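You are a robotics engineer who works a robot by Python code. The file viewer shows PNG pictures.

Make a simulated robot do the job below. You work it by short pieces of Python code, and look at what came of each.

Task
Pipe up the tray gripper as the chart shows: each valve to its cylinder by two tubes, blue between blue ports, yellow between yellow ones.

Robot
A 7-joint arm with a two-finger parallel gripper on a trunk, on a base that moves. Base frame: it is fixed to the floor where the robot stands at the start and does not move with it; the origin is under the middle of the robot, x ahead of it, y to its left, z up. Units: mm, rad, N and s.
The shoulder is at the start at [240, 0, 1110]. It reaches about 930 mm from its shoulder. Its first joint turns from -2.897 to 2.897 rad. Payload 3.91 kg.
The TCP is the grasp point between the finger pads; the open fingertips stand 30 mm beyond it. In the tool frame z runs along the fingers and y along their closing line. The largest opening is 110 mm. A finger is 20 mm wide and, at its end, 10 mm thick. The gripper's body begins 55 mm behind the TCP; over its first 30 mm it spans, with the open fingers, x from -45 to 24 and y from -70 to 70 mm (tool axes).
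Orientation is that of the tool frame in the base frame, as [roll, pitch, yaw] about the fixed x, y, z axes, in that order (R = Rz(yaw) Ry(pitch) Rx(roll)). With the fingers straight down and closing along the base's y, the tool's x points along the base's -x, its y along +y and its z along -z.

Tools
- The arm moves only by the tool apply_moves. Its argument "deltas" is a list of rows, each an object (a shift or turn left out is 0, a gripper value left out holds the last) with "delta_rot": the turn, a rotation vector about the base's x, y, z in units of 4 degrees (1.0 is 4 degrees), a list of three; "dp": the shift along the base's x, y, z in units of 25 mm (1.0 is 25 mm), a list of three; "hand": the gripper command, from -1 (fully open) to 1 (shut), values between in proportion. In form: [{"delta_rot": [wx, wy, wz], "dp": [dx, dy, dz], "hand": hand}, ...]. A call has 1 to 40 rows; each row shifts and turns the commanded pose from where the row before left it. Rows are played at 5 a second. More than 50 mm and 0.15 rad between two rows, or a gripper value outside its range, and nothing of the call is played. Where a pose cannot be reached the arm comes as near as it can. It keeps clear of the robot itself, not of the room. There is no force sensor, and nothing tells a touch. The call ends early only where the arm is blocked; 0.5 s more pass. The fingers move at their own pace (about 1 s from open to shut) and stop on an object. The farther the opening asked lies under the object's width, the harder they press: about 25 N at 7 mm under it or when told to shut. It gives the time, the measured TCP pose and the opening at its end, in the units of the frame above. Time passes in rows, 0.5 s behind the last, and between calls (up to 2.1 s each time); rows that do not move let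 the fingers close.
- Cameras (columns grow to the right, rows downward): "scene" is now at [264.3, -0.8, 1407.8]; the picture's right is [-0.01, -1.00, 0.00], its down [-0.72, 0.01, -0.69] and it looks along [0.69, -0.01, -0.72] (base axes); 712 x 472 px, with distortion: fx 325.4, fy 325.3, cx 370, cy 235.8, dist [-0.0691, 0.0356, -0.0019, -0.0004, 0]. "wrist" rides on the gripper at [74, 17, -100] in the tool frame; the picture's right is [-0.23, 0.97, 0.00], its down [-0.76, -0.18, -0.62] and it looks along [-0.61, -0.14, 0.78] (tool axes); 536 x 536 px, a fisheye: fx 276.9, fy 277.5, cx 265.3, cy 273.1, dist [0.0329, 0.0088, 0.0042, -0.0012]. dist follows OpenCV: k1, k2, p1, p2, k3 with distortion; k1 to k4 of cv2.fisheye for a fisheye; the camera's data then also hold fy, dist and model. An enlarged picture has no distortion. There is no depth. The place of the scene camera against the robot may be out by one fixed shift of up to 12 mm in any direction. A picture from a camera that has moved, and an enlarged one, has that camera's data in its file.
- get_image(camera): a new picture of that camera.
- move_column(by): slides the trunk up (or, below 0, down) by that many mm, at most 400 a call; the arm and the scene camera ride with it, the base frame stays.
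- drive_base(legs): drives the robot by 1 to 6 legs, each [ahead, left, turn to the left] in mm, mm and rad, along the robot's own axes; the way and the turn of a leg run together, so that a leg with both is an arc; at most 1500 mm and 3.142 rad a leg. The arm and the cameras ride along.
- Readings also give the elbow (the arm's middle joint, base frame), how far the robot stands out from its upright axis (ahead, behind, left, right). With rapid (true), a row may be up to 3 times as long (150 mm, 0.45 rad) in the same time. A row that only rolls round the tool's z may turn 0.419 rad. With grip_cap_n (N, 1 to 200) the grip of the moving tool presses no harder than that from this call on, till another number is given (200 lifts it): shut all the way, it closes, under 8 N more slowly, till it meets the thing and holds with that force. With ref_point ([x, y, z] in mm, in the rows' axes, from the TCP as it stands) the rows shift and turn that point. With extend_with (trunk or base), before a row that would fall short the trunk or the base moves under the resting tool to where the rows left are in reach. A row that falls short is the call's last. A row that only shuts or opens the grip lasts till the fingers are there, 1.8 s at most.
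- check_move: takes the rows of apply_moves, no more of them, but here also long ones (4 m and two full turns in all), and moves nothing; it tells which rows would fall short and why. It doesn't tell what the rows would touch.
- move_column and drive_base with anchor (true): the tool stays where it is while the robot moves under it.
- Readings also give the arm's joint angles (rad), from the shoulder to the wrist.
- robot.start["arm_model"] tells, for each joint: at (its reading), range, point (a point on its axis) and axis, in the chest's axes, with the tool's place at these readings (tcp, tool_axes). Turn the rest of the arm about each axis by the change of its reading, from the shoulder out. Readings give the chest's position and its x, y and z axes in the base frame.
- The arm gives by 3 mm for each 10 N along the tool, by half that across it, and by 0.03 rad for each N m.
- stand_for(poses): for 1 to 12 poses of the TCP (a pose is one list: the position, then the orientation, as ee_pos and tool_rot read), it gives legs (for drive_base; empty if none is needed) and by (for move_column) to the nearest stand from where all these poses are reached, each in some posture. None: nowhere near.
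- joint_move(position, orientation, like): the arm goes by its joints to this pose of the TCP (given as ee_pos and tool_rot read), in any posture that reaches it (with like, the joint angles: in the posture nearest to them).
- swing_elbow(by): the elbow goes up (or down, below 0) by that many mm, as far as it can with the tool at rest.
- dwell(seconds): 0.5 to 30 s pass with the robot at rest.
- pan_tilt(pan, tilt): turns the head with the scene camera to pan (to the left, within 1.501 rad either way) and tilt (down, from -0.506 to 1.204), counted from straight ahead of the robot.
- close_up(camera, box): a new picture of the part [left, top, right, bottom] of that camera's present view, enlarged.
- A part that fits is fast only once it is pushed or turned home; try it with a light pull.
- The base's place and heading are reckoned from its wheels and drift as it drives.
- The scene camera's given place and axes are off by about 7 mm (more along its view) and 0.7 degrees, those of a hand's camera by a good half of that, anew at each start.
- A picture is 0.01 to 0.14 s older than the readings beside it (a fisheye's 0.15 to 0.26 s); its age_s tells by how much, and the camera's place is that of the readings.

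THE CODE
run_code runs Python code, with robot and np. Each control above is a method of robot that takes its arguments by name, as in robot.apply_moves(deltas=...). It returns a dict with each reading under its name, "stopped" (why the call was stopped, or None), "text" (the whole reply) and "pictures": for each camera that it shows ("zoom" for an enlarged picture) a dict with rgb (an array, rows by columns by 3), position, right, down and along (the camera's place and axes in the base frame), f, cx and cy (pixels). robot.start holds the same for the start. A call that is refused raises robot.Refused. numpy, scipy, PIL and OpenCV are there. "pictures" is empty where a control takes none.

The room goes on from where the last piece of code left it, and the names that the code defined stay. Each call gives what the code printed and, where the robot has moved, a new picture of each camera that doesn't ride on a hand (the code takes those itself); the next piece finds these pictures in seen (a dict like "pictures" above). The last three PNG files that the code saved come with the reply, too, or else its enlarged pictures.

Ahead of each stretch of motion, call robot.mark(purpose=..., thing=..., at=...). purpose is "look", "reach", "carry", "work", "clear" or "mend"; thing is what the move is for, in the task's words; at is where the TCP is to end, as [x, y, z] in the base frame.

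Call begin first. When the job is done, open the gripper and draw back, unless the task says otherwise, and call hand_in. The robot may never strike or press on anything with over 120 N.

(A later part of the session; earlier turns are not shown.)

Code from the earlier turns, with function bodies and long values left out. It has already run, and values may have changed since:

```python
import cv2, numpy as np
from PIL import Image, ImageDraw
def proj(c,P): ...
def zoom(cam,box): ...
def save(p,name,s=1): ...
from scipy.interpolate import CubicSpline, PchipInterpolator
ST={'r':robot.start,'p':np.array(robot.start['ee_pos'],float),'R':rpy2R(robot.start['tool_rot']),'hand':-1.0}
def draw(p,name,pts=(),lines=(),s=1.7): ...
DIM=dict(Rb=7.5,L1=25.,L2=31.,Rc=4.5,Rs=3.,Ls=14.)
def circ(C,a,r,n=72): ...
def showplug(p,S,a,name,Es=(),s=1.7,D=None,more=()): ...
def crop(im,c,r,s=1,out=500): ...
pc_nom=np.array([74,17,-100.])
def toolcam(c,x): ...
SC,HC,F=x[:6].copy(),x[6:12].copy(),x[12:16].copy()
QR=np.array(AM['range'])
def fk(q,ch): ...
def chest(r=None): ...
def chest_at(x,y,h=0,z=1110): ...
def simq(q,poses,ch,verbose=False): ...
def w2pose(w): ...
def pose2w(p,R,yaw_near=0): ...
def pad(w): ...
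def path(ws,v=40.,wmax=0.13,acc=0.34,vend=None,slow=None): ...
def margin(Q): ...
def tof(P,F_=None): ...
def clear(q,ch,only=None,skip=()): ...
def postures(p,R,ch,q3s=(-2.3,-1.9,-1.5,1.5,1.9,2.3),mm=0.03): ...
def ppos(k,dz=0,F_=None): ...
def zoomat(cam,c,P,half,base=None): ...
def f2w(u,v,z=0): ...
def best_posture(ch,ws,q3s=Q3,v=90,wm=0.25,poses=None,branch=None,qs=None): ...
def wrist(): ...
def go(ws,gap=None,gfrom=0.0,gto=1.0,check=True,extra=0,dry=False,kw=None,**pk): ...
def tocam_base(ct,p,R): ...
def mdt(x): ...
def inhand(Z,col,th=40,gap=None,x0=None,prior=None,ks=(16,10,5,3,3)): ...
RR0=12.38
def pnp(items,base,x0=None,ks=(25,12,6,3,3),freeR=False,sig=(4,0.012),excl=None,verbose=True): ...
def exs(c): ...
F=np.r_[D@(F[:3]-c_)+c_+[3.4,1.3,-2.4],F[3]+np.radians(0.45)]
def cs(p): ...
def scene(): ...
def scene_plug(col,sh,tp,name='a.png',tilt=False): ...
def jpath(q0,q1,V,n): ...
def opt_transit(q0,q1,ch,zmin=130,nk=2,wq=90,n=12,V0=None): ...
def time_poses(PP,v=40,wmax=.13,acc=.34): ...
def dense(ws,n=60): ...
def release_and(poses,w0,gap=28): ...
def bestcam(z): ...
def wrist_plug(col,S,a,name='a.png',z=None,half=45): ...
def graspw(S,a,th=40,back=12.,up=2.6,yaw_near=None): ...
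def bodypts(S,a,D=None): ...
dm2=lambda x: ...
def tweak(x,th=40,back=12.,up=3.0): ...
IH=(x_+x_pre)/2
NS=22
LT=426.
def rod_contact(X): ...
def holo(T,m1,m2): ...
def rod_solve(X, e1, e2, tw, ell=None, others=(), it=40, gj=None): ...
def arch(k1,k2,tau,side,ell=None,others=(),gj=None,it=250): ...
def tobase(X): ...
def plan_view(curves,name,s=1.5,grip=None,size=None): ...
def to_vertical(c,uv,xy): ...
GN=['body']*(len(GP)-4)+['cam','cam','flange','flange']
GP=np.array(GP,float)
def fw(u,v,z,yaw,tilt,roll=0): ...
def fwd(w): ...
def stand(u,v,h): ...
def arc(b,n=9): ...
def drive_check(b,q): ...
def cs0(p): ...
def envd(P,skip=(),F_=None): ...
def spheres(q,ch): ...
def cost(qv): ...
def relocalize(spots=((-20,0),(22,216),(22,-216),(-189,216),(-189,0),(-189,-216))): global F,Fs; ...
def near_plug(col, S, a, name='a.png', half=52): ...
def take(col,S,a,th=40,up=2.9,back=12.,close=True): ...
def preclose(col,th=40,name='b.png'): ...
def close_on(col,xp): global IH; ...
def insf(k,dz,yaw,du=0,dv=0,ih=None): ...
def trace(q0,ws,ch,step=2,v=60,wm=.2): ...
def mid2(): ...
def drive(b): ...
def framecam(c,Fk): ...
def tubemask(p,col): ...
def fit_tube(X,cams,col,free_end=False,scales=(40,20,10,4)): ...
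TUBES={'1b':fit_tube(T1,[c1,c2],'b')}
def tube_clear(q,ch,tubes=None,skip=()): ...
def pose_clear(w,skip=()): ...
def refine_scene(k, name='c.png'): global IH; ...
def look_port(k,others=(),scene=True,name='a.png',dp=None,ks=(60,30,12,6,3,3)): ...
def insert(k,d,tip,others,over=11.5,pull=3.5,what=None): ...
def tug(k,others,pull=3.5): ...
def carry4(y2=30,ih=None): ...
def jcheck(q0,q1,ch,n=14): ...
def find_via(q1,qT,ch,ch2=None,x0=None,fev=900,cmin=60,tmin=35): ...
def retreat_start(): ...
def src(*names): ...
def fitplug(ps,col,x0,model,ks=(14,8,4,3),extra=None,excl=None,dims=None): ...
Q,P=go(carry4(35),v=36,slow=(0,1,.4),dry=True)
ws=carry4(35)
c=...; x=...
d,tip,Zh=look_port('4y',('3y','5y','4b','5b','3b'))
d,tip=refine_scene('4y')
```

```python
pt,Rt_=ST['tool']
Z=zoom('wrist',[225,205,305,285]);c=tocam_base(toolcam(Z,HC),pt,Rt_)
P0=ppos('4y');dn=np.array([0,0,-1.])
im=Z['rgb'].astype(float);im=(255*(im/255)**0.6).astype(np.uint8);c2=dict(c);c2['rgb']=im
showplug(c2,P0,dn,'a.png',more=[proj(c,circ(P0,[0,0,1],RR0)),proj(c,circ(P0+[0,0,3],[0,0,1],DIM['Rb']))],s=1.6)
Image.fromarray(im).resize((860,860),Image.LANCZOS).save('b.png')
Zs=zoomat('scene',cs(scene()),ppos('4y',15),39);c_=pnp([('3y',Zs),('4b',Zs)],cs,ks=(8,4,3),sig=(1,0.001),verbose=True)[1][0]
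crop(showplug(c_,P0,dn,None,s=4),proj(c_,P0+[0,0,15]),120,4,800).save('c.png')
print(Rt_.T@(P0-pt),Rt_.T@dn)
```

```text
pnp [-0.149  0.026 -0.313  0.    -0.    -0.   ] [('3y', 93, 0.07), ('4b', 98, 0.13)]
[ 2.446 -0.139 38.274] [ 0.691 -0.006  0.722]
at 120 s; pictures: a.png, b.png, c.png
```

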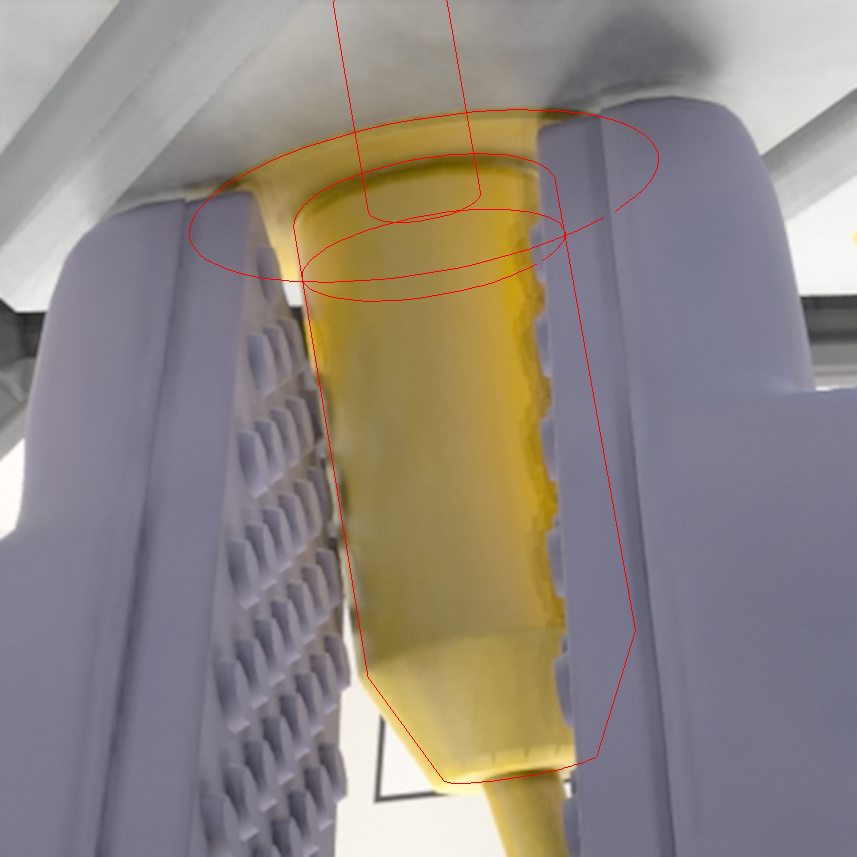

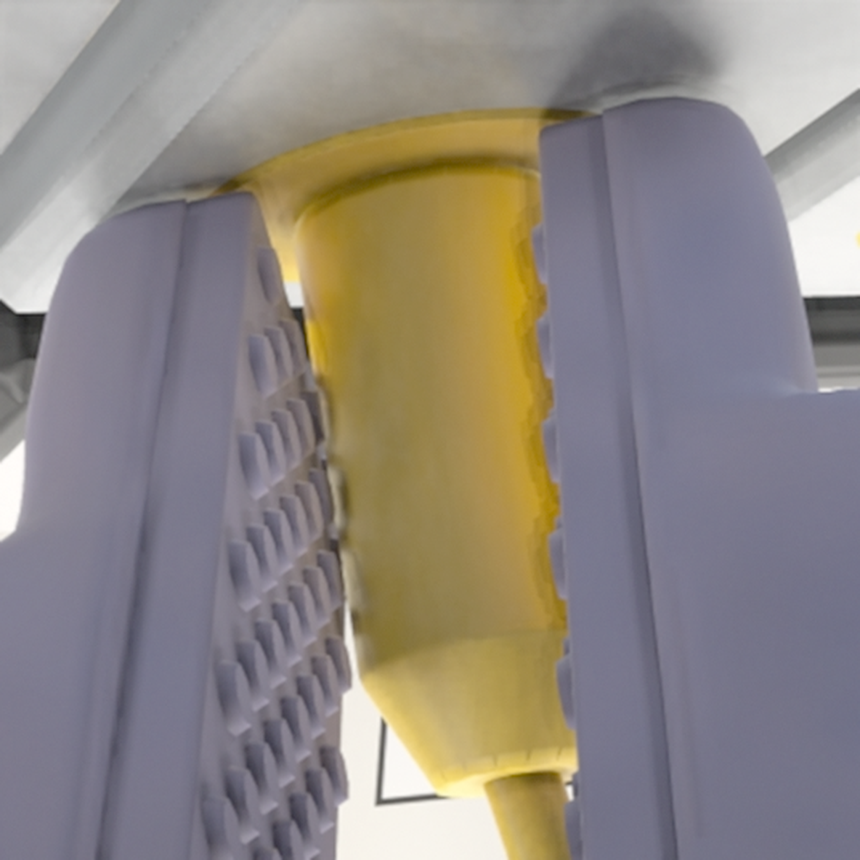

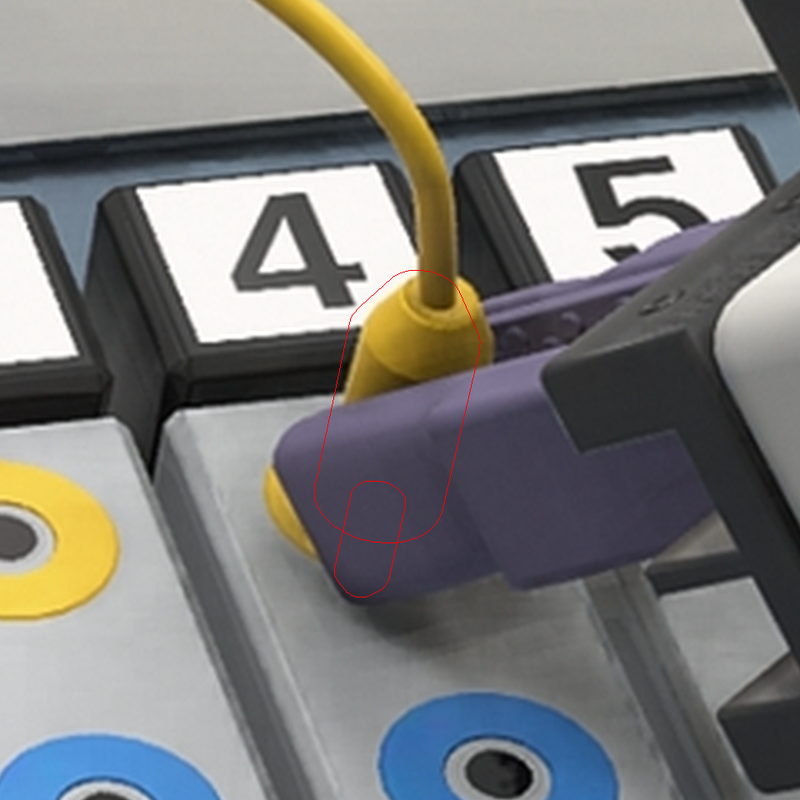

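```python
IH=IH.copy();IH[:3]=Rt_.T@(P0+[0,0,0.4]-pt);ST['over']=8.0
ok=tug('4y',('3y','5y','4b','5b','3b'),3.5)
pt,Rt_=ST['tool']
Z=zoom('wrist',[225,205,305,285]);c=tocam_base(toolcam(Z,HC),pt,Rt_)
im=Z['rgb'].astype(float);im=(255*(im/255)**0.6).astype(np.uint8);c2=dict(c);c2['rgb']=im
showplug(c2,P0,dn,'a.png',more=[proj(c,circ(P0,[0,0,1],RR0))],s=1.6)
```

```text
t 121.0 pos [884.1, -94.3, 970.8] rot [3.13, 0.752, -2.418] gap 12.7 q [1.395, 1.881, -1.927, 1.78, -0.693, 0.571, 2.243] elbow [446.0, -238.7, 1253.0] chest [261.5, 99.3, 1153.6] stopped None
   err [-1.514 -0.154 -1.357] [-0.013  0.262  0.33 ]
pnp [ 0.4    0.755 -0.953  0.005 -0.006  0.006] [('4y', 11, 1.23), ('3y', 110, 0.88), ('5y', 111, 0.93), ('4b', 111, 0.68), ('5b', 111, 0.66), ('3b', 111, 0.74)]
shoulder - port [0.084 0.063 0.413] tip [ -0.018   0.076 -13.08 ] | tool - commanded [-6.388 -0.322 -2.418]
HOLDS
at 121 s; pictures: scene, b.png, a.png
```

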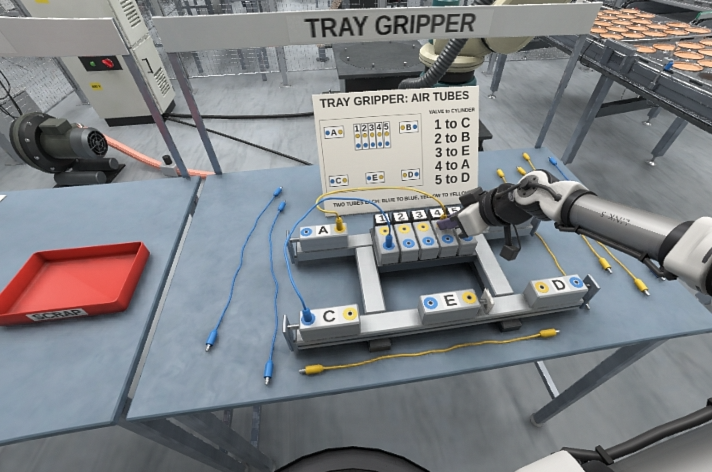

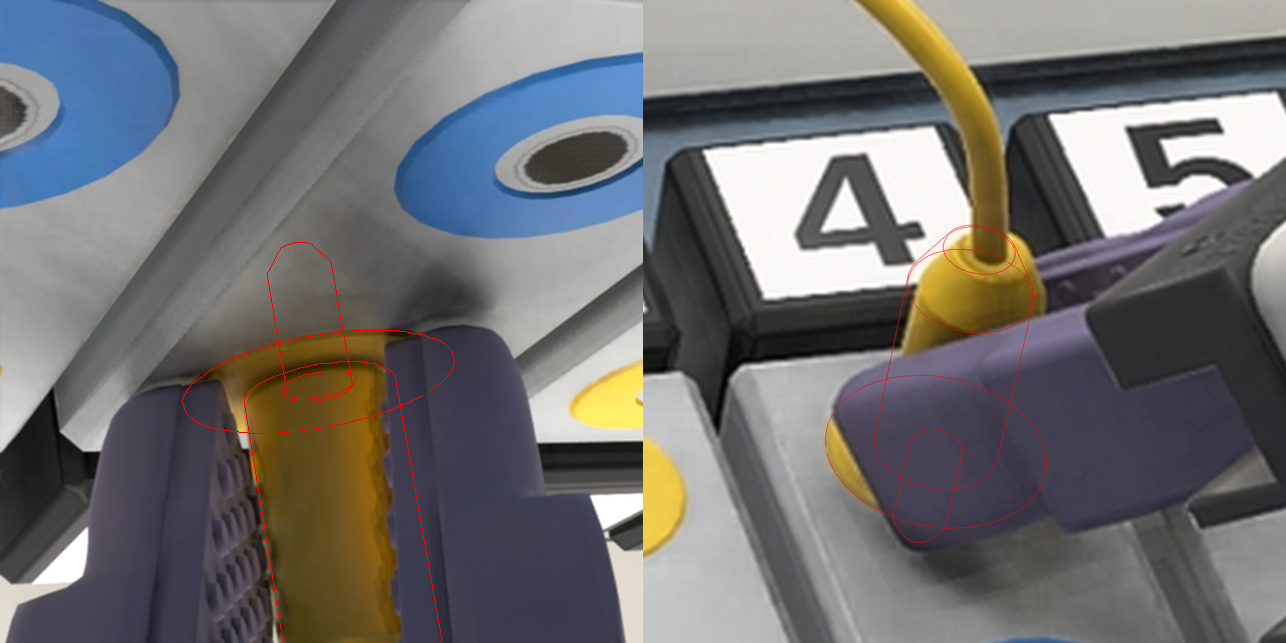

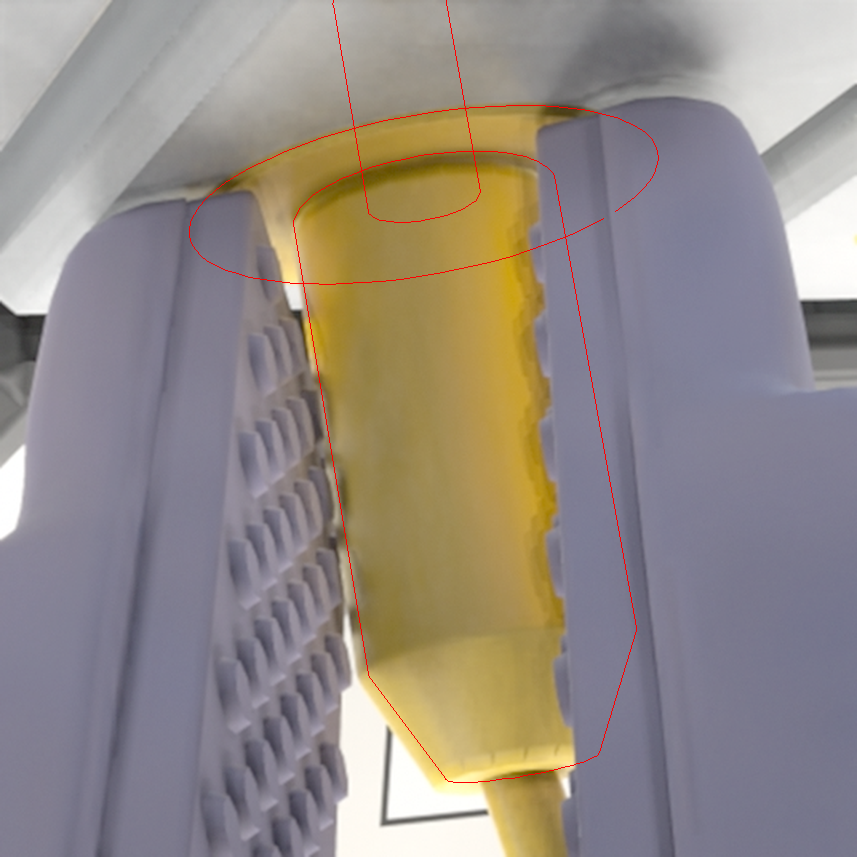

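```python
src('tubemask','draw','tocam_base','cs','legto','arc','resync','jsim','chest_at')
import time
t0=time.time();X0=arch('Ay','4y',-85,1);print(time.time()-t0,X0[::3].round())
```

```text
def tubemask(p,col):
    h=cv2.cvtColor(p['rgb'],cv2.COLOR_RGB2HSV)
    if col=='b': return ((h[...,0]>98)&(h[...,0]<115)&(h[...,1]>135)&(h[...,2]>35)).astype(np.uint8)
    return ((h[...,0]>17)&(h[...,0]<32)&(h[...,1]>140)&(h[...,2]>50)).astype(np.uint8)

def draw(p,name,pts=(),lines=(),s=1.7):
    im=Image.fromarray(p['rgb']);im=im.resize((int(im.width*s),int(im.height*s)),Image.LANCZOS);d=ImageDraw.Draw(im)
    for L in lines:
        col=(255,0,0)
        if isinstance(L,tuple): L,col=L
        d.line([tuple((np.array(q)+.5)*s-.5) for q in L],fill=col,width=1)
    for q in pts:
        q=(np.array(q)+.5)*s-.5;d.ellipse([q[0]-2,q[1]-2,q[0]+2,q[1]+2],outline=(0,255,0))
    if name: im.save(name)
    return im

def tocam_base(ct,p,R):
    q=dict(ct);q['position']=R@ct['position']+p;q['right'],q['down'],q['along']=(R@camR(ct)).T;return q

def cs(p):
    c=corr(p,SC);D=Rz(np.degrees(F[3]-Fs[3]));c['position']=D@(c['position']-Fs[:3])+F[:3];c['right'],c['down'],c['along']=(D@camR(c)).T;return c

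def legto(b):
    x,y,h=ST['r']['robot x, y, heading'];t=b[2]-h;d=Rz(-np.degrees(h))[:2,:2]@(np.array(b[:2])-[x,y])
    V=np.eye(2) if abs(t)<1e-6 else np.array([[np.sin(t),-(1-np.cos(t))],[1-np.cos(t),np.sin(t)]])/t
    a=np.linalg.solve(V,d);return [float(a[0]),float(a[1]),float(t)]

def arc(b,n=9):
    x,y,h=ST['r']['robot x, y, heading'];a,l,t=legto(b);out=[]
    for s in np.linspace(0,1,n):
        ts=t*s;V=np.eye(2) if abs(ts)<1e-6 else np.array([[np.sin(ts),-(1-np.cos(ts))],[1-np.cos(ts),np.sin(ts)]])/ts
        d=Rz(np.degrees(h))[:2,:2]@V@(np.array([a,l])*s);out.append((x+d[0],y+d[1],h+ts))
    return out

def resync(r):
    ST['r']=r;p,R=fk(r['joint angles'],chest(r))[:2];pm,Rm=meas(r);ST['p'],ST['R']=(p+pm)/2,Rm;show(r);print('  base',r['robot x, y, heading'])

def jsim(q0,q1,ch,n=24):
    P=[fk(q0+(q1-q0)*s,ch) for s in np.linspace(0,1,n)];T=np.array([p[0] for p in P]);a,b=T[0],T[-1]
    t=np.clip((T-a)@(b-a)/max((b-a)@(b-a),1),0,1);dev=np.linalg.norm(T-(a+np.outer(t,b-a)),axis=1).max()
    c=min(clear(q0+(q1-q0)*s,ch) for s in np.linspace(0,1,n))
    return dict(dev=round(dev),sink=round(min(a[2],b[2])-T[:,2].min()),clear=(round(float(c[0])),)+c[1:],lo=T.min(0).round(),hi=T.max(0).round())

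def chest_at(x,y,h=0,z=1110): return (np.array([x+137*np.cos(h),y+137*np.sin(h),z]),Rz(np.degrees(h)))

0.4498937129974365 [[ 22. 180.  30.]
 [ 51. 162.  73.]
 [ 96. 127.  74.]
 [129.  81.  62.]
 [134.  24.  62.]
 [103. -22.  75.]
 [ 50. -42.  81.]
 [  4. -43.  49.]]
at 121 s; pictures: none, as the robot has not moved
```

```python
def fit_arch(key,X0,col,name='a.png',use_wrist=True,scales=(40,20,10,4)):
    Sx=scene();c1=cs(Sx);mid=tobase(X0.mean(0));uv=proj(c1,tobase(X0));half=max(45,np.abs(uv-proj(c1,mid)).max(0)@[0,1]+25,(np.abs(uv-proj(c1,mid)).max(0)[0]+25)/1.5)
    Z1=cs(zoomat('scene',c1,mid,half));cams=[framecam(Z1,F)]
    if use_wrist:
        W=wrist();cw=tocam_base(toolcam(W,HC),ST['p']+ST.get('lastoff',0),ST['R']);cams.append(framecam(cw,F))
    X=fit_tube(X0,cams,col,scales=scales);TUBES[key]=X
    ims=[draw(c,None,lines=[proj(c,X),(proj(c,X0),(0,255,0))],s=640/c['rgb'].shape[0]) for c in cams]
    I=Image.new('RGB',(sum(i.width for i in ims),640));x_=0
    for i in ims: I.paste(i,(x_,0));x_+=i.width
    I.save(name);print(key,X[::3].round().astype(int).tolist());return X
X=fit_arch('4y',X0,'y')
```

```text
4y [[22, 180, 30], [71, 199, 44], [104, 157, 40], [90, 102, 48], [77, 47, 53], [91, 1, 29], [43, -22, 43], [-9, -42, 47]]
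at 121 s; pictures: a.png
```

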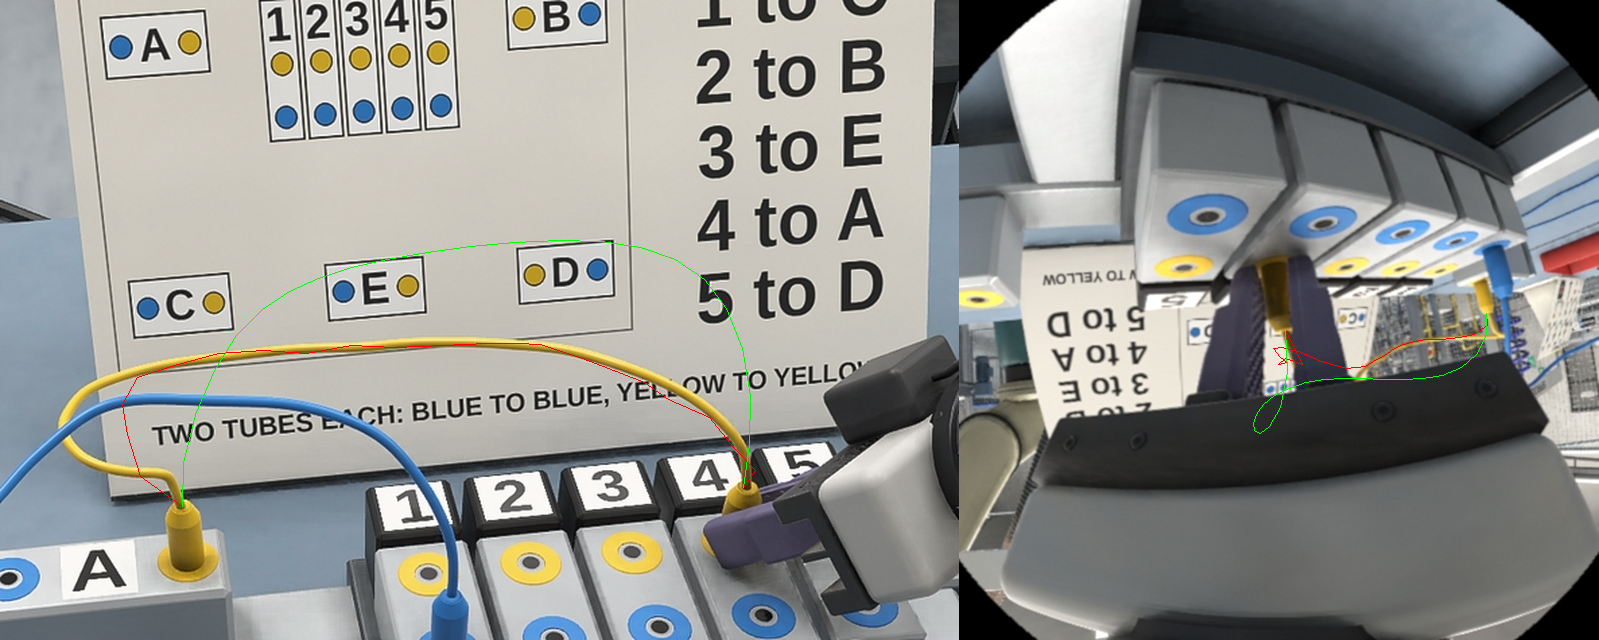

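```python
def resamp(P,n=NS):
    P=np.array(P,float);d=np.r_[0,np.cumsum(np.linalg.norm(np.diff(P,axis=0),axis=1))];sp=PchipInterpolator(d,P,axis=0);s=np.linspace(0,d[-1],400);Y=sp(s);dd=np.r_[0,np.cumsum(np.linalg.norm(np.diff(Y,axis=0),axis=1))]
    return sp(np.interp(np.linspace(0,dd[-1],n+1),dd,s))
X0=resamp([[22,180,30],[22,190,50],[30,225,58],[70,235,55],[100,180,55],[95,110,58],[80,40,62],[45,-15,70],[5,-40,55],[0,-42,30]])
X=fit_arch('4y',X0,'y',scales=(15,8,4))
VIEWS={'left':framecam(cs(zoomat('scene',cs(scene()),f2w(-40,120,40),85)),F)}
print(np.linalg.norm(np.diff(X,axis=0),axis=1).sum(),LT)
```

```text
4y [[22, 180, 30], [31, 217, 50], [82, 211, 42], [104, 159, 40], [91, 103, 47], [69, 51, 59], [58, -2, 49], [16, -39, 41]]
427.0871480195754 426.0
at 121 s; pictures: a.png
```

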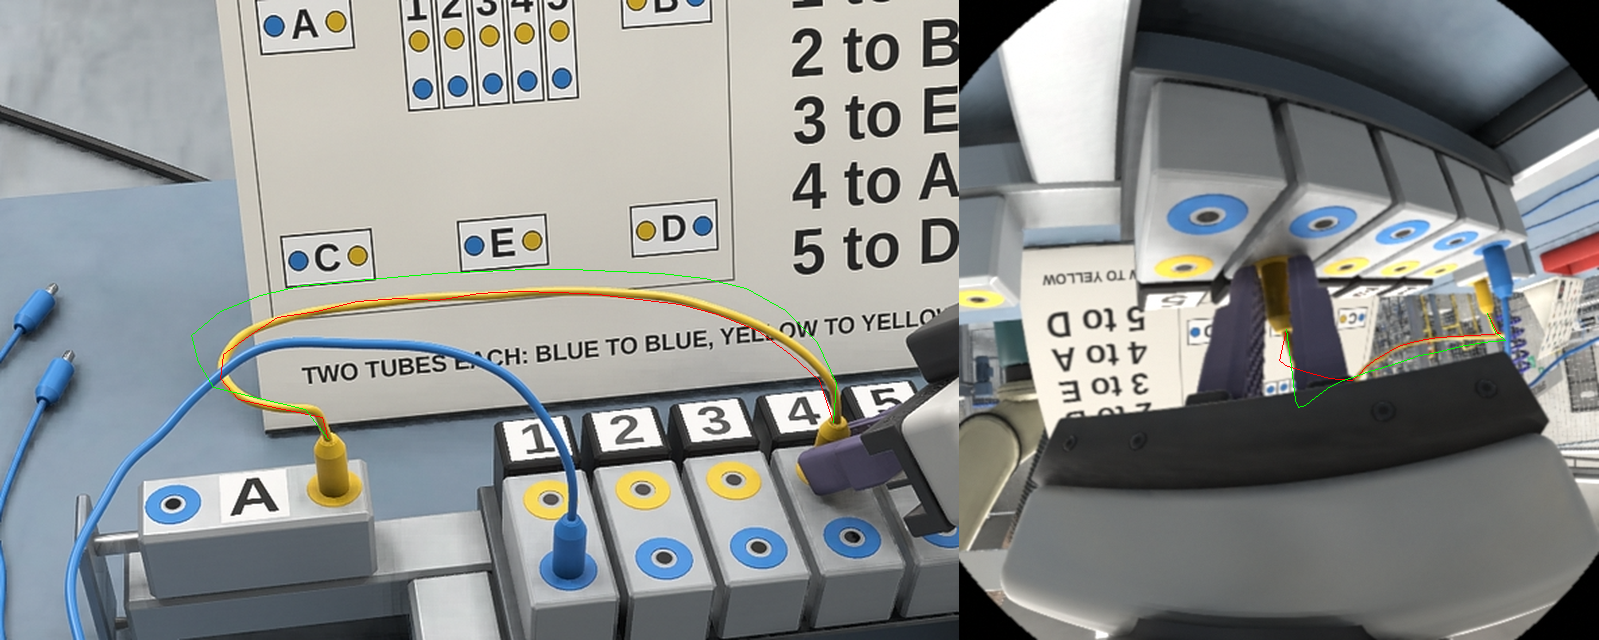

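```python
SL,aL=scene_plug('y',(306,370.5),(300,371),name='a.png')
SR,aR=scene_plug('y',(556,331.8),(560,331.3),name='b.png')
Z=zoomat('scene',cs(scene()),f2w(-230,30,-80),100);save(Z,'c.png') if False else Image.fromarray(Z['rgb']).resize((1424,950),Image.LANCZOS).save('c.png')
print(GP,GN)
```

```text
plug [621.398 202.993 853.604] az 96.6 el 0.0 e 0.29 frame [-242.  269.  -86.]
plug [ 677.351 -276.91   853.604] az -83.4 el 0.0 e 0.53 frame [-241. -214.  -86.]
[[ -25.  -55.  -55.    0.]
 [ -25.  -55.  -78.    0.]
 [ -25.  -55. -100.    0.]
 [ -25.  -27.  -55.    0.]
 [ -25.  -27.  -78.    0.]
 [ -25.  -27. -100.    0.]
 [ -25.    0.  -55.    0.]
 [ -25.    0.  -78.    0.]
 [ -25.    0. -100.    0.]
 [ -25.   27.  -55.    0.]
 [ -25.   27.  -78.    0.]
 [ -25.   27. -100.    0.]
 [ -25.   55.  -55.    0.]
 [ -25.   55.  -78.    0.]
 [ -25.   55. -100.    0.]
 [   0.  -55.  -55.    0.]
 [   0.  -55.  -78.    0.]
 [   0.  -55. -100.    0.]
 [   0.  -27.  -55.    0.]
 [   0.    0.  -55.    0.]
 [   0.   27.  -55.    0.]
 [   0.   55.  -55.    0.]
 [   0.   55.  -78.    0.]
 [   0.   55. -100.    0.]
 [  25.  -55.  -55.    0.]
 [  25.  -55.  -78.    0.]
 [  25.  -55. -100.    0.]
 [  25.  -27.  -55.    0.]
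 [  25.  -27.  -78.    0.]
 [  25.  -27. -100.    0.]
 [  25.    0.  -55.    0.]
 [  25.    0.  -78.    0.]
 [  25.    0. -100.    0.]
 [  25.   27.  -55.    0.]
 [  25.   27.  -78.    0.]
 [  25.   27. -100.    0.]
 [  25.   55.  -55.    0.]
 [  25.   55.  -78.    0.]
 [  25.   55. -100.    0.]
 [ -46.  -25.  -68.    0.]
 [ -46.  -25. -100.    0.]
 [ -46.   25.  -68.    0.]
 [ -46.   25. -100.    0.]
 [  81.   19. -110.   21.]
 [  52.   10. -120.   12.]
 [   0.    0. -120.   40.]
 [   0.    0. -160.   45.]] ['body', 'body', 'body', 'body', 'body', 'body', 'body', 'body', 'body', 'body', 'body', 'body', 'body', 'body', 'body', 'body', 'body', 'body', 'body', 'body', 'body', 'body', 'body', 'body', 'body', 'body', 'body', 'body', 'body', 'body', 'body', 'body', 'body', 'body', 'body', 'body', 'body', 'body', 'body', 'body', 'body', 'body', 'body', 'cam', 'cam', 'flange', 'flange']
at 121 s; pictures: a.png, b.png, c.png
```

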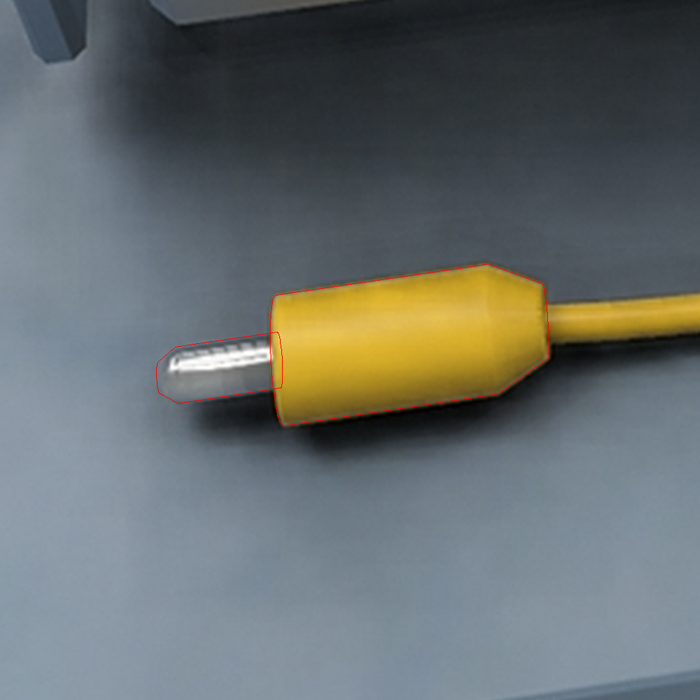

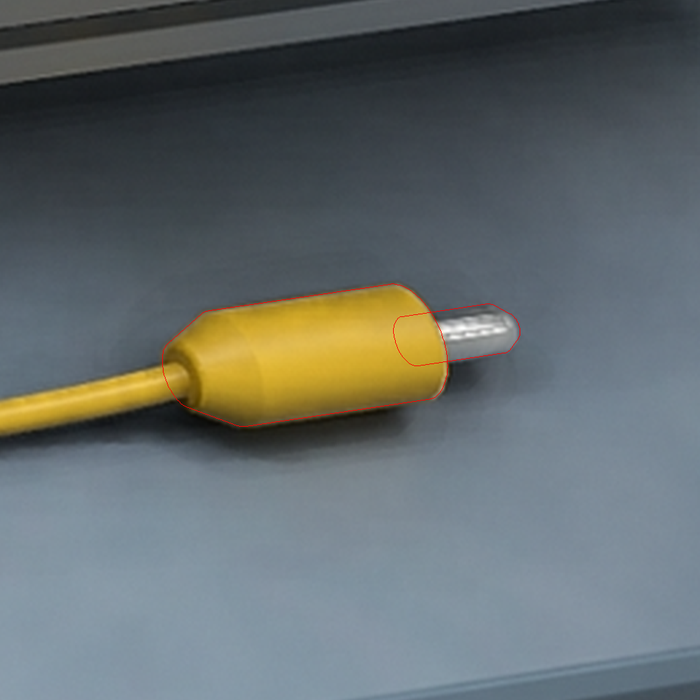

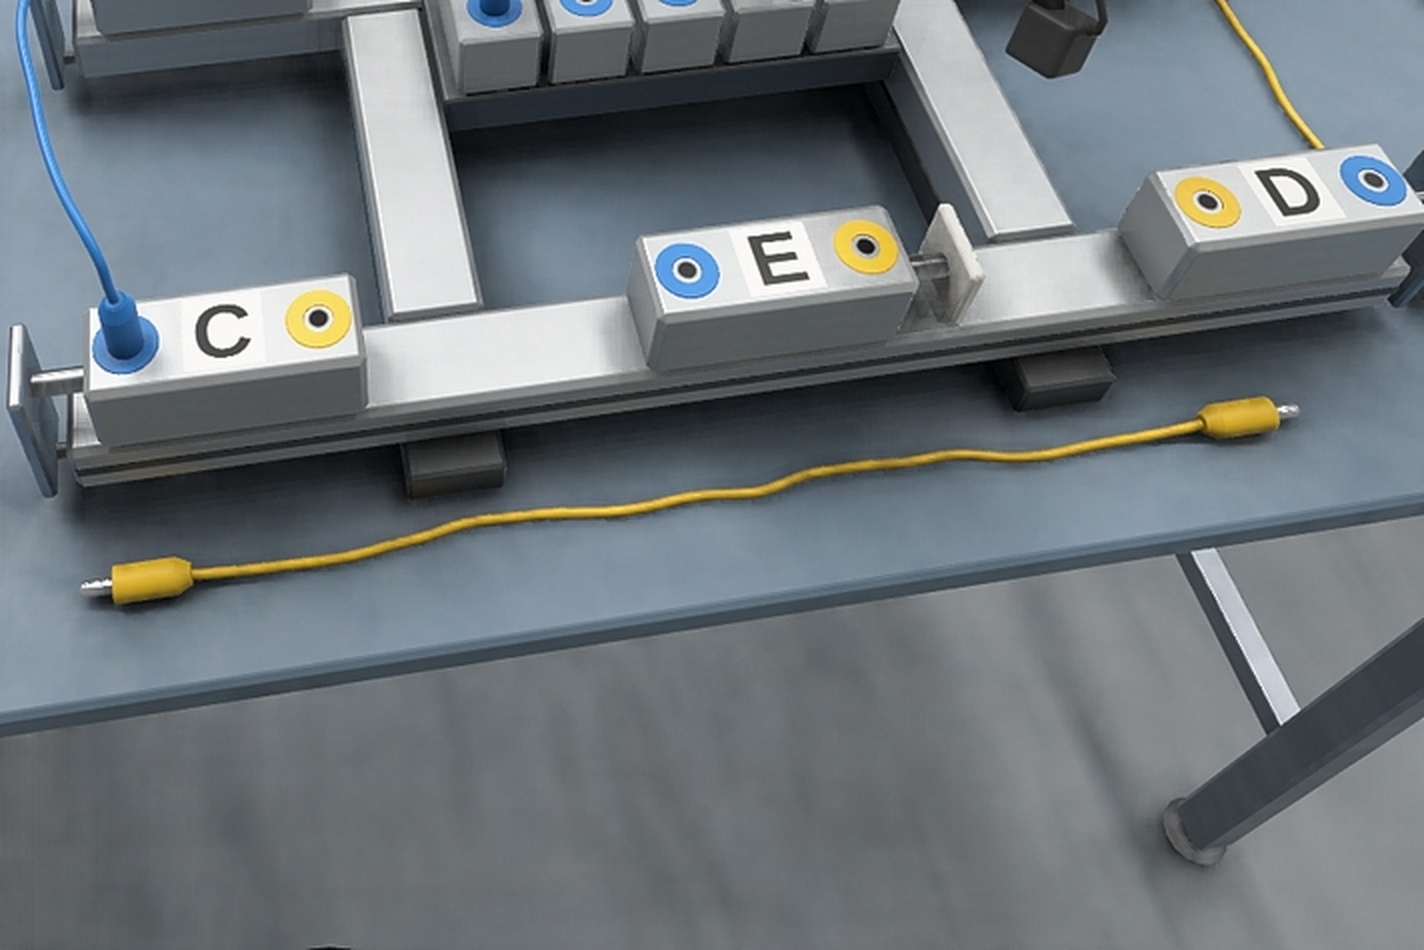

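```python
IH4=IH.copy();IHn=np.array([5.9,-0.3,40.6,np.radians(43),0.])
wsA=[fw(-272,225,-5,-90,-50),fw(-270,257,-83,-90,-50),fw(-284,248,-20,-88,-42),fw(-282,225,45,-70,-5),insf('Cy',58,-42,-22,6,IHn),insf('Cy',26,-35,ih=IHn),insf('Cy',0,-35,ih=IHn)]
wsB=[fw(-272,-160,0,90,-50),fw(-270,-190,-83,90,-50),fw(-278,-170,0,90,-45),fw(-250,0,150,90,-30),fw(-170,190,260,95,-10),fw(-40,210,220,90,15),insf('1y',110,75,15,40,IHn),insf('1y',26,70,ih=IHn),insf('1y',0,70,ih=IHn)]
def shst(u,v,h): return stand(u-237*np.cos(np.radians(h)),v-237*np.sin(np.radians(h)),h)
def rep(name,ch,ws,n=4,q3s=(-2.3,-1.9,-1.5,1.5,1.9,2.3)):
    o=best_posture(ch,ws,q3s);seen_=set()
    for sc,m,c,q0,q1 in o:
        key=(q0[2]>0,q0[5]>0)
        if key in seen_: continue
        seen_.add(key);print(' ',name,'RL'[int(q0[2]>0)]+'-+'[int(q0[5]>0)],'m %.2f'%m,c,q0.round(2),q1.round(2))
    if not o: print(' ',name,'none')
    return o
for st in ((-480,-300,0),(-500,-300,10),(-520,-200,0),(-560,-100,0)):
    ch=chest_at(*shst(*st),z=1153);print(st);rep('A',ch,wsA);rep('B',ch,wsB)
```

```text
(-480, -300, 0)
  A L- m 0.34 (29, 'flange', 'C') [-2.03  1.81  1.9   2.14 -0.7  -1.36  1.22] [-2.    1.49  1.55  1.4  -2.21 -1.33  1.3 ]
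  A L+ m 0.28 (29, 'flange', 'C') [-2.03  1.81  1.9   2.14  2.44  1.36 -1.92] [-2.    1.49  1.55  1.4   0.94  1.33 -1.84]
  A R+ m 0.18 (29, 'flange', 'C') [-0.03  1.81 -1.9   2.14 -2.41  0.55  1.17] [-0.77  1.99 -2.23  1.4  -1.41  1.69 -0.58]
  B L- m 0.15 (23, 'flange', 'pE') [-2.02  1.84  1.9   2.21 -2.55 -1.21 -1.32] [-1.29  2.05  2.06  1.87 -1.12 -1.17 -1.97]
  B L+ m 0.15 (23, 'flange', 'pE') [-2.02  1.84  1.9   2.21  0.59  1.21  1.82] [-1.29  2.05  2.06  1.87  2.02  1.17  1.17]
(-500, -300, 10)
  A L+ m 0.30 (29, 'flange', 'C') [-1.79  1.8   1.9   2.1   2.42  1.38 -1.93] [-1.78  1.47  1.53  1.38  0.96  1.34 -1.87]
  A L- m 0.34 (29, 'flange', 'C') [-1.79  1.8   1.9   2.1  -0.72 -1.38  1.21] [-1.78  1.47  1.53  1.38 -2.18 -1.34  1.28]
  A R+ m 0.20 (29, 'flange', 'C') [ 0.17  1.8  -1.9   2.1  -2.36  0.51  1.09] [-0.58  2.   -2.26  1.38 -1.4   1.66 -0.62]
  B L- m 0.14 (23, 'flange', 'pE') [-1.79  1.83  1.9   2.17 -2.56 -1.19 -1.33] [-1.06  2.04  2.07  1.81 -1.14 -1.16 -1.95]
  B L+ m 0.14 (23, 'flange', 'pE') [-1.79  1.83  1.9   2.17  0.58  1.19  1.81] [-1.06  2.04  2.08  1.81  2.    1.16  1.19]
(-520, -200, 0)
  A L+ m 0.32 (29, 'flange', 'C') [-1.86  1.82  1.9   2.31  2.38  1.6  -2.15] [-2.05  1.42  1.52  1.76  1.09  1.2  -2.13]
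  A L- m 0.35 (29, 'flange', 'C') [-1.86  1.82  1.9   2.31 -0.76 -1.6   1.  ] [-2.05  1.42  1.52  1.76 -2.05 -1.2   1.01]
  A R+ m 0.26 (29, 'flange', 'C') [ 0.3   1.82 -1.9   2.31 -2.38  0.45  0.99] [-0.47  2.08 -2.15  1.76 -1.48  1.63 -0.49]
  B L- m 0.13 (23, 'flange', 'pE') [-1.83  1.85  1.9   2.37 -2.54 -0.93 -1.52] [-1.08  2.03  2.04  1.87 -1.18 -1.32 -2.11]
  B L+ m 0.13 (23, 'flange', 'pE') [-1.83  1.85  1.9   2.37  0.6   0.93  1.62] [-1.08  2.03  2.04  1.88  1.96  1.32  1.03]
(-560, -100, 0)
  A R+ m 0.23 (29, 'flange', 'C') [ 0.65  1.82 -1.9   2.39 -1.99  0.32  0.43] [-0.14  2.08 -2.03  2.02 -1.63  1.63 -0.49]
  A L- m 0.23 (29, 'flange', 'C') [-1.58  1.82  1.9   2.39 -0.91 -1.82  0.74] [-2.01  1.33  1.5   2.02 -1.84 -1.14  0.69]
  A L+ m 0.23 (29, 'flange', 'C') [-1.58  1.82  1.9   2.39  2.24  1.82 -2.4 ] [-2.01  1.33  1.5   2.02  1.3   1.14 -2.45]
  B L- m 0.09 (23, 'flange', 'pE') [-1.52  1.85  1.9   2.43 -2.47 -0.65 -1.79] [-0.84  2.    2.03  1.79 -1.26 -1.45 -2.2 ]
  B L+ m 0.09 (23, 'flange', 'pE') [-1.52  1.85  1.9   2.43  0.67  0.65  1.35] [-0.84  2.    2.03  1.79  1.88  1.45  0.94]
at 121 s; pictures: none, as the robot has not moved
```

```python
def scan(ch,ws,q3s=(-2.4,-2.0,-1.6,-1.2,1.2,1.6,2.0,2.4),q1max=1.65):
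    o=best_posture(ch,ws,q3s);best={}
    for sc,m,c,q0,q1 in o:
        if max(abs(q0[0]),abs(q1[0]))>q1max or c[0]<10: continue
        key='RL'[int(q0[2]>0)]+'-+'[int(q0[5]>0)]
        if key not in best: best[key]=round(m,2)
    return best
t0=time.time()
for u in (-480,-560,-640):
  for v in (-300,-100,100,200):
    ch=chest_at(*shst(u,v,0),z=1153);print((u,v),'A',scan(ch,wsA),'B',scan(ch,wsB))
print(time.time()-t0, QR)
```

```text
(-480, -300) A {'R+': np.float64(0.18)} B {'R-': np.float64(0.01)}
(-480, -100) A {} B {}
(-480, 100) A {} B {}
(-480, 200) A {} B {}
(-560, -300) A {'R+': np.float64(0.23)} B {}
(-560, -100) A {'R+': np.float64(0.23)} B {'L+': np.float64(0.09), 'L-': np.float64(0.07), 'R-': np.float64(0.06)}
(-560, 100) A {'R+': np.float64(0.04), 'R-': np.float64(0.04)} B {'R+': np.float64(0.08), 'R-': np.float64(0.08), 'L+': np.float64(0.08)}
(-560, 200) A {} B {'R-': np.float64(0.15), 'R+': np.float64(0.15), 'L+': np.float64(0.14)}
(-640, -300) A {'L+': np.float64(0.35), 'L-': np.float64(0.35), 'R+': np.float64(0.22)} B {}
(-640, -100) A {'R+': np.float64(0.34), 'R-': np.float64(0.23)} B {'L+': np.float64(0.24), 'L-': np.float64(0.09), 'R-': np.float64(0.04)}
(-640, 100) A {'R+': np.float64(0.28), 'R-': np.float64(0.26), 'L-': np.float64(0.24)} B {'L+': np.float64(0.24), 'L-': np.float64(0.22), 'R-': np.float64(0.11), 'R+': np.float64(0.11)}
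(-640, 200) A {'R+': np.float64(0.16), 'L-': np.float64(0.16), 'R-': np.float64(0.16)} B {'L+': np.float64(0.19), 'R-': np.float64(0.14), 'R+': np.float64(0.14), 'L-': np.float64(0.08)}
9.144928455352783 [[-2.862  2.862]
 [-1.152  2.164]
 [-2.566  2.566]
 [ 0.035  2.566]
 [-2.862  2.862]
 [-2.007  2.007]
 [-3.002  3.002]]
at 121 s; pictures: none, as the robot has not moved
```

```python
def chain(q,ch,segs,v=80,wm=.22,verbose=True,w0=None):
    out=[]
    for name,ws in segs:
        P=path(([w0] if w0 is not None else [])+ws,v=v,wmax=wm,acc=5);Q,E=simq(q,P,ch);q=Q[-1];w0=ws[-1];M=margin(Q)
        c=min(clear(q_,ch,'arm') for q_ in Q);out.append((name,round(E.max()),round(M[:,3:].min(),2),int(M[:,3:].min(0).argmin())+4,round(np.abs(Q[:,0]).max(),2),round(float(c[0])),round(np.abs(np.diff(Q,axis=0)).max(),2)))
    return out,q
w_,zt=retreat_start();print(fwd(w_))
retr=[fw(-8,-52,55,35,43),fw(-60,-60,130,20,20),fw(-170,20,150,-20,-10),fw(-260,170,110,-75,-42)]
P=path([w_]+retr,v=60,wmax=.2,acc=5);Q,E=simq(ST['r']['joint angles'],P,chest());print(E.max(),margin(Q).min(0).round(2),Q[-1].round(2))
retr1=[fw(-8,-52,55,35,43),fw(-40,-70,140,30,35)]
P=path([w_]+retr1,v=60,wmax=.2,acc=5);Q,E=simq(ST['r']['joint angles'],P,chest());q1=Q[-1];print(E.max(),margin(Q).min(0).round(2),q1.round(2))
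toB=[fw(-195,184,70,-35,43),fw(-225,130,130,-10,25),fw(-262,-40,100,55,-25)]
for st in ((-580,0,0),(-580,100,0),(-620,0,0),(-620,100,0),(-620,200,-8),(-660,100,0),(-660,0,0)):
    ch=chest_at(*shst(*st),z=1153);w1=pose2w(*fk(q1,ch)[:2],40)
    o,qe=chain(q1,ch,[('toA',[fw(-240,130,120,-50,-25),wsA[0]]),('A',wsA[1:]),('toB',toB+[wsB[0]]),('B',wsB[1:])],w0=w1);print(st,fwd(w1)[:3].round(),o,qe.round(2))
```

```text
[  3.4 -44.6   6.7  35.   43.3   0.3]
444.47233522196876 [1.34 0.05 0.   0.02 1.88 0.39 0.22] [ 1.14  2.11 -2.46  2.55  0.99  0.26  2.78]
0.049475651361518574 [1.31 0.09 0.71 0.76 2.12 1.15 0.49] [ 1.55  2.07 -1.66  1.81 -0.74  0.86  2.51]
(-580, 0, 0) [ -77. -198.  140.] [('toA', 402, np.float64(0.0), 4, np.float64(1.56), 64, np.float64(1.2)), ('A', 0, np.float64(0.15), 4, np.float64(0.74), 32, np.float64(0.36)), ('toB', 0, np.float64(0.03), 6, np.float64(1.05), 76, np.float64(0.29)), ('B', 0, np.float64(0.03), 6, np.float64(1.17), 27, np.float64(0.27))] [ 0.96  1.29 -1.39  1.7   1.71 -1.13 -0.59]
(-580, 100, 0) [-77. -98. 140.] [('toA', 414, np.float64(0.0), 4, np.float64(1.59), 62, np.float64(1.16)), ('A', 140, np.float64(0.0), 7, np.float64(1.12), 85, np.float64(0.79)), ('toB', 0, np.float64(0.01), 6, np.float64(1.37), 76, np.float64(0.34)), ('B', 0, np.float64(0.05), 6, np.float64(1.47), 27, np.float64(0.26))] [ 1.09  1.29 -1.37  1.6   1.82 -1.23 -0.81]
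(-620, 0, 0) [-117. -198.  140.] [('toA', 416, np.float64(0.0), 7, np.float64(1.54), 30, np.float64(0.77)), ('A', 0, np.float64(0.24), 7, np.float64(0.82), 32, np.float64(0.24)), ('toB', 0, np.float64(0.02), 6, np.float64(1.01), 76, np.float64(0.3)), ('B', 0, np.float64(0.0), 6, np.float64(1.11), 27, np.float64(0.24))] [ 0.86  1.3  -1.36  1.53  1.73 -1.15 -0.67]
(-620, 100, 0) [-117.  -98.  140.] [('toA', 434, np.float64(0.08), 7, np.float64(1.55), -1, np.float64(0.53)), ('A', 241, np.float64(0.08), 7, np.float64(0.9), 37, np.float64(1.0)), ('toB', 0, np.float64(0.05), 6, np.float64(1.27), 76, np.float64(0.33)), ('B', 0, np.float64(0.06), 6, np.float64(1.37), 27, np.float64(0.23))] [ 0.99  1.33 -1.37  1.43  1.86 -1.23 -0.88]
(-620, 200, -8) [-149.  -66.  140.] [('toA', 415, np.float64(0.08), 7, np.float64(1.54), 18, np.float64(0.68)), ('A', 271, np.float64(0.08), 7, np.float64(1.0), 23, np.float64(1.0)), ('toB', 0, np.float64(0.08), 4, np.float64(1.38), 76, np.float64(0.38)), ('B', 0, np.float64(0.14), 6, np.float64(1.41), 27, np.float64(0.24))] [ 0.92  1.4  -1.41  1.25  2.02 -1.3  -1.12]
(-660, 100, 0) [-157.  -98.  140.] [('toA', 423, np.float64(0.08), 7, np.float64(1.53), 3, np.float64(0.63)), ('A', 268, np.float64(0.04), 7, np.float64(0.76), 26, np.float64(0.97)), ('toB', 0, np.float64(0.05), 6, np.float64(1.2), 76, np.float64(0.33)), ('B', 0, np.float64(0.04), 6, np.float64(1.28), 27, np.float64(0.26))] [ 0.87  1.35 -1.33  1.24  1.88 -1.26 -0.96]
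(-660, 0, 0) [-157. -198.  140.] [('toA', 420, np.float64(0.04), 7, np.float64(1.52), -15, np.float64(0.68)), ('A', 0, np.float64(0.36), 6, np.float64(0.83), 32, np.float64(0.21)), ('toB', 0, np.float64(0.01), 6, np.float64(0.95), 76, np.float64(0.29)), ('B', 0, np.float64(0.01), 6, np.float64(1.04), 28, np.float64(0.25))] [ 0.77  1.34 -1.35  1.34  1.79 -1.15 -0.77]
at 121 s; pictures: none, as the robot has not moved
```

```python
def short(o): return ' '.join('%s:%d/%.2f(J%d)/%.1f/%d/%.1f'%t for t in o)
for z in (1153,):
  for st in ((-580,0,0),(-620,0,0),(-620,100,0),(-620,200,-8),(-660,100,0),(-680,200,-8),(-700,100,0)):
    ch=chest_at(*shst(*st),z=z);print(st,z)
    for q0 in postures(*w2pose(pad(wsA[0])),ch,(-1.5,-2.1),0.1):
        o,qe=chain(q0,ch,[('A',wsA[1:]),('toB',toB+[wsB[0]]),('B',wsB[1:])],w0=wsA[0])
        if max(t[1] for t in o)<2: print('   ',q0.round(2),short(o),qe.round(2))
```

```text
(-580, 0, 0) 1153
(-620, 0, 0) 1153
    [ 1.06  0.94 -1.5   2.3   1.48 -1.23  2.71] A:0/0.01(J6)/1.1/32/0.2 toB:0/0.01(J6)/1.0/76/0.3 B:0/0.00(J6)/1.1/27/0.2 [ 0.86  1.3  -1.35  1.53  1.73 -1.16 -0.67]
(-620, 100, 0) 1153
    [ 1.34  0.95 -1.5   2.3   1.68 -1.34  2.47] A:0/0.04(J6)/1.4/32/0.2 toB:0/0.01(J6)/1.3/76/0.3 B:0/0.03(J6)/1.4/27/0.2 [ 0.98  1.3  -1.33  1.43  1.82 -1.26 -0.87]
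(-620, 200, -8) 1153
    [ 1.41  1.04 -1.5   2.21  1.88 -1.41  2.21] A:0/0.10(J4)/1.4/32/0.2 toB:0/0.02(J6)/1.4/76/0.3 B:0/0.06(J6)/1.4/27/0.2 [ 0.91  1.33 -1.31  1.25  1.92 -1.37 -1.09]
(-660, 100, 0) 1153
    [ 1.25  1.07 -1.5   2.17  1.75 -1.23  2.41] A:0/0.13(J6)/1.2/32/0.2 toB:0/0.02(J6)/1.2/76/0.3 B:0/0.02(J6)/1.3/27/0.3 [ 0.87  1.33 -1.3   1.24  1.85 -1.27 -0.95]
(-680, 200, -8) 1153
    [ 1.25  1.17 -1.5   2.02  1.96 -1.31  2.14] A:0/0.28(J4)/1.2/32/0.2 toB:0/0.13(J6)/1.2/76/0.4 B:0/0.12(J6)/1.2/28/0.3 [ 0.7   1.43 -1.36  0.89  2.03 -1.37 -1.25]
(-700, 100, 0) 1153
    [ 1.16  1.16 -1.5   2.04  1.83 -1.17  2.34] A:0/0.23(J6)/1.1/32/0.2 toB:0/0.06(J6)/1.1/76/0.3 B:0/0.03(J6)/1.2/28/0.3 [ 0.74  1.38 -1.31  1.    1.91 -1.28 -1.06]
at 121 s; pictures: none, as the robot has not moved
```

```python
x,y,h=ST['r']['robot x, y, heading'];b=(x-150*np.cos(h),y-150*np.sin(h),h);ch=chest_at(*b,z=1153);print(tof(ch[0]+ch[1]@[100,0,0]).round(),b)
for q0 in postures(*w2pose(pad(wsA[0])),ch,(-1.3,-1.5,-1.8,-2.1),0.1):
    o,qe=chain(q0,ch,[('A',wsA[1:]),('toB',toB+[wsB[0]]),('B',wsB[1:])],w0=wsA[0])
    print('   ',q0.round(2),short(o),qe.round(2))
for rt in ([fw(-8,-52,55,35,43),fw(-30,-50,130,30,35)],[fw(-6,-52,55,35,43),fw(-20,-20,150,35,10)],[fw(-6,-52,55,35,43),fw(-10,0,150,35,20),fw(0,120,190,40,0)]):
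    P=path([w_]+rt,v=60,wmax=.2,acc=5);Q,E=simq(ST['r']['joint angles'],P,chest());q1=Q[-1];print(E.max().round(),q1.round(2),min(tube_clear(q_,chest()) for q_ in Q[1:]))
    for q0 in postures(*w2pose(pad(wsA[0])),ch,(-1.6,-2.0),0.1): print('    ',q0.round(2),jcheck(q1,q0,ch))
```

```text
[-667.  216.  213.] (np.float64(-31.67000099998667), np.float64(106.19980000399997), -0.02)
    [ 1.26  0.88 -1.3   2.05  1.79 -1.61  2.2 ] A:0/0.01(J6)/1.3/32/0.2 toB:0/0.03(J6)/1.3/76/0.3 B:0/0.04(J6)/1.3/28/0.3 [ 0.75  1.37 -1.27  0.93  1.93 -1.42 -1.23]
    [ 1.26  0.88 -1.3   2.05 -1.35  1.61 -0.94] A:0/0.01(J6)/1.3/32/0.2 toB:454/0.07(J7)/1.2/84/0.3 B:632/0.03(J6)/0.9/66/0.9 [ 0.52  1.93 -1.55  1.5  -1.56  1.98 -2.93]
    [ 1.31  1.16 -1.5   2.05  1.97 -1.34  2.12] A:0/0.22(J4)/1.3/32/0.2 toB:0/0.13(J6)/1.3/76/0.4 B:0/0.13(J6)/1.3/27/0.3 [ 0.76  1.42 -1.37  0.93  2.04 -1.38 -1.25]
    [ 1.31  1.16 -1.5   2.05 -1.17  1.34 -1.02] A:0/0.22(J4)/1.3/32/0.2 toB:446/0.02(J7)/1.3/106/0.4 B:646/0.02(J7)/0.9/62/0.9 [ 0.57  2.04 -1.53  1.53 -1.51  1.91 -2.98]
    [ 1.27  1.65 -1.8   2.05  2.41 -0.94  1.81] A:0/0.22(J4)/1.2/32/0.2 toB:0/0.18(J6)/1.3/76/0.4 B:0/0.14(J6)/1.3/27/0.3 [ 0.76  1.43 -1.39  0.93  2.06 -1.37 -1.25]
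    [ 1.27  1.65 -1.8   2.05 -0.73  0.94 -1.33] A:0/0.22(J4)/1.2/32/0.2 toB:472/0.06(J4)/1.3/157/0.4 B:675/0.04(J4)/1.0/113/0.7 [ 0.59  2.11 -1.58  1.71 -1.51  1.85 -2.77]
    [ 1.11  2.03 -2.1   2.05 -0.14  0.76 -1.84] A:0/0.22(J4)/1.1/32/0.4 toB:334/0.22(J4)/1.3/75/0.5 B:684/0.04(J4)/0.8/76/0.5 [ 0.59  2.09 -1.53  1.63 -1.41  1.9  -2.77]
0.0 [ 1.51  2.09 -1.69  1.84 -0.75  0.8   2.55] (57, 'finger', '4y')
     [ 1.32  1.32 -1.6   2.05  2.09 -1.2   2.04] {'dev': 131, 'sink': 10, 'clear': (31, 'body', 'E'), 'tubes': (56, 'finger', '1b'), 'tipz': -17, 'len': 562}
     [ 1.32  1.32 -1.6   2.05 -1.05  1.2  -1.1 ] {'dev': 22, 'sink': 0, 'clear': (38, 'body', 'C'), 'tubes': (65, 'finger', '1b'), 'tipz': -5, 'len': 290}
     [ 1.18  1.92 -2.    2.05 -0.34  0.79 -1.66] {'dev': 21, 'sink': 0, 'clear': (38, 'body', 'C'), 'tubes': (65, 'finger', '1b'), 'tipz': -5, 'len': 290}
0.0 [ 1.22  2.08 -1.61  1.64 -1.    1.34  2.78] (60, 'finger', '4y')
     [ 1.32  1.32 -1.6   2.05  2.09 -1.2   2.04] {'dev': 175, 'sink': 5, 'clear': (37, 'body', 'E'), 'tubes': (23, 'finger', '1b'), 'tipz': -13, 'len': 673}
     [ 1.32  1.32 -1.6   2.05 -1.05  1.2  -1.1 ] {'dev': 43, 'sink': 0, 'clear': (38, 'body', 'C'), 'tubes': (65, 'finger', '1b'), 'tipz': -5, 'len': 295}
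     [ 1.18  1.92 -2.    2.05 -0.34  0.79 -1.66] {'dev': 19, 'sink': 0, 'clear': (38, 'body', 'C'), 'tubes': (65, 'finger', '1b'), 'tipz': -5, 'len': 281}
0.0 [ 0.88  2.16 -1.59  1.57 -0.99  1.55  2.99] (62, 'finger', '4y')
     [ 1.32  1.32 -1.6   2.05  2.09 -1.2   2.04] {'dev': 140, 'sink': 3, 'clear': (38, 'body', 'C'), 'tubes': (18, 'finger', '1b'), 'tipz': -10, 'len': 710}
     [ 1.32  1.32 -1.6   2.05 -1.05  1.2  -1.1 ] {'dev': 51, 'sink': 0, 'clear': (38, 'body', 'C'), 'tubes': (65, 'finger', '1b'), 'tipz': -6, 'len': 274}
     [ 1.18  1.92 -2.    2.05 -0.34  0.79 -1.66] {'dev': 18, 'sink': 0, 'clear': (38, 'body', 'C'), 'tubes': (59, 'finger', '1b'), 'tipz': -5, 'len': 247}
at 121 s; pictures: none, as the robot has not moved
```

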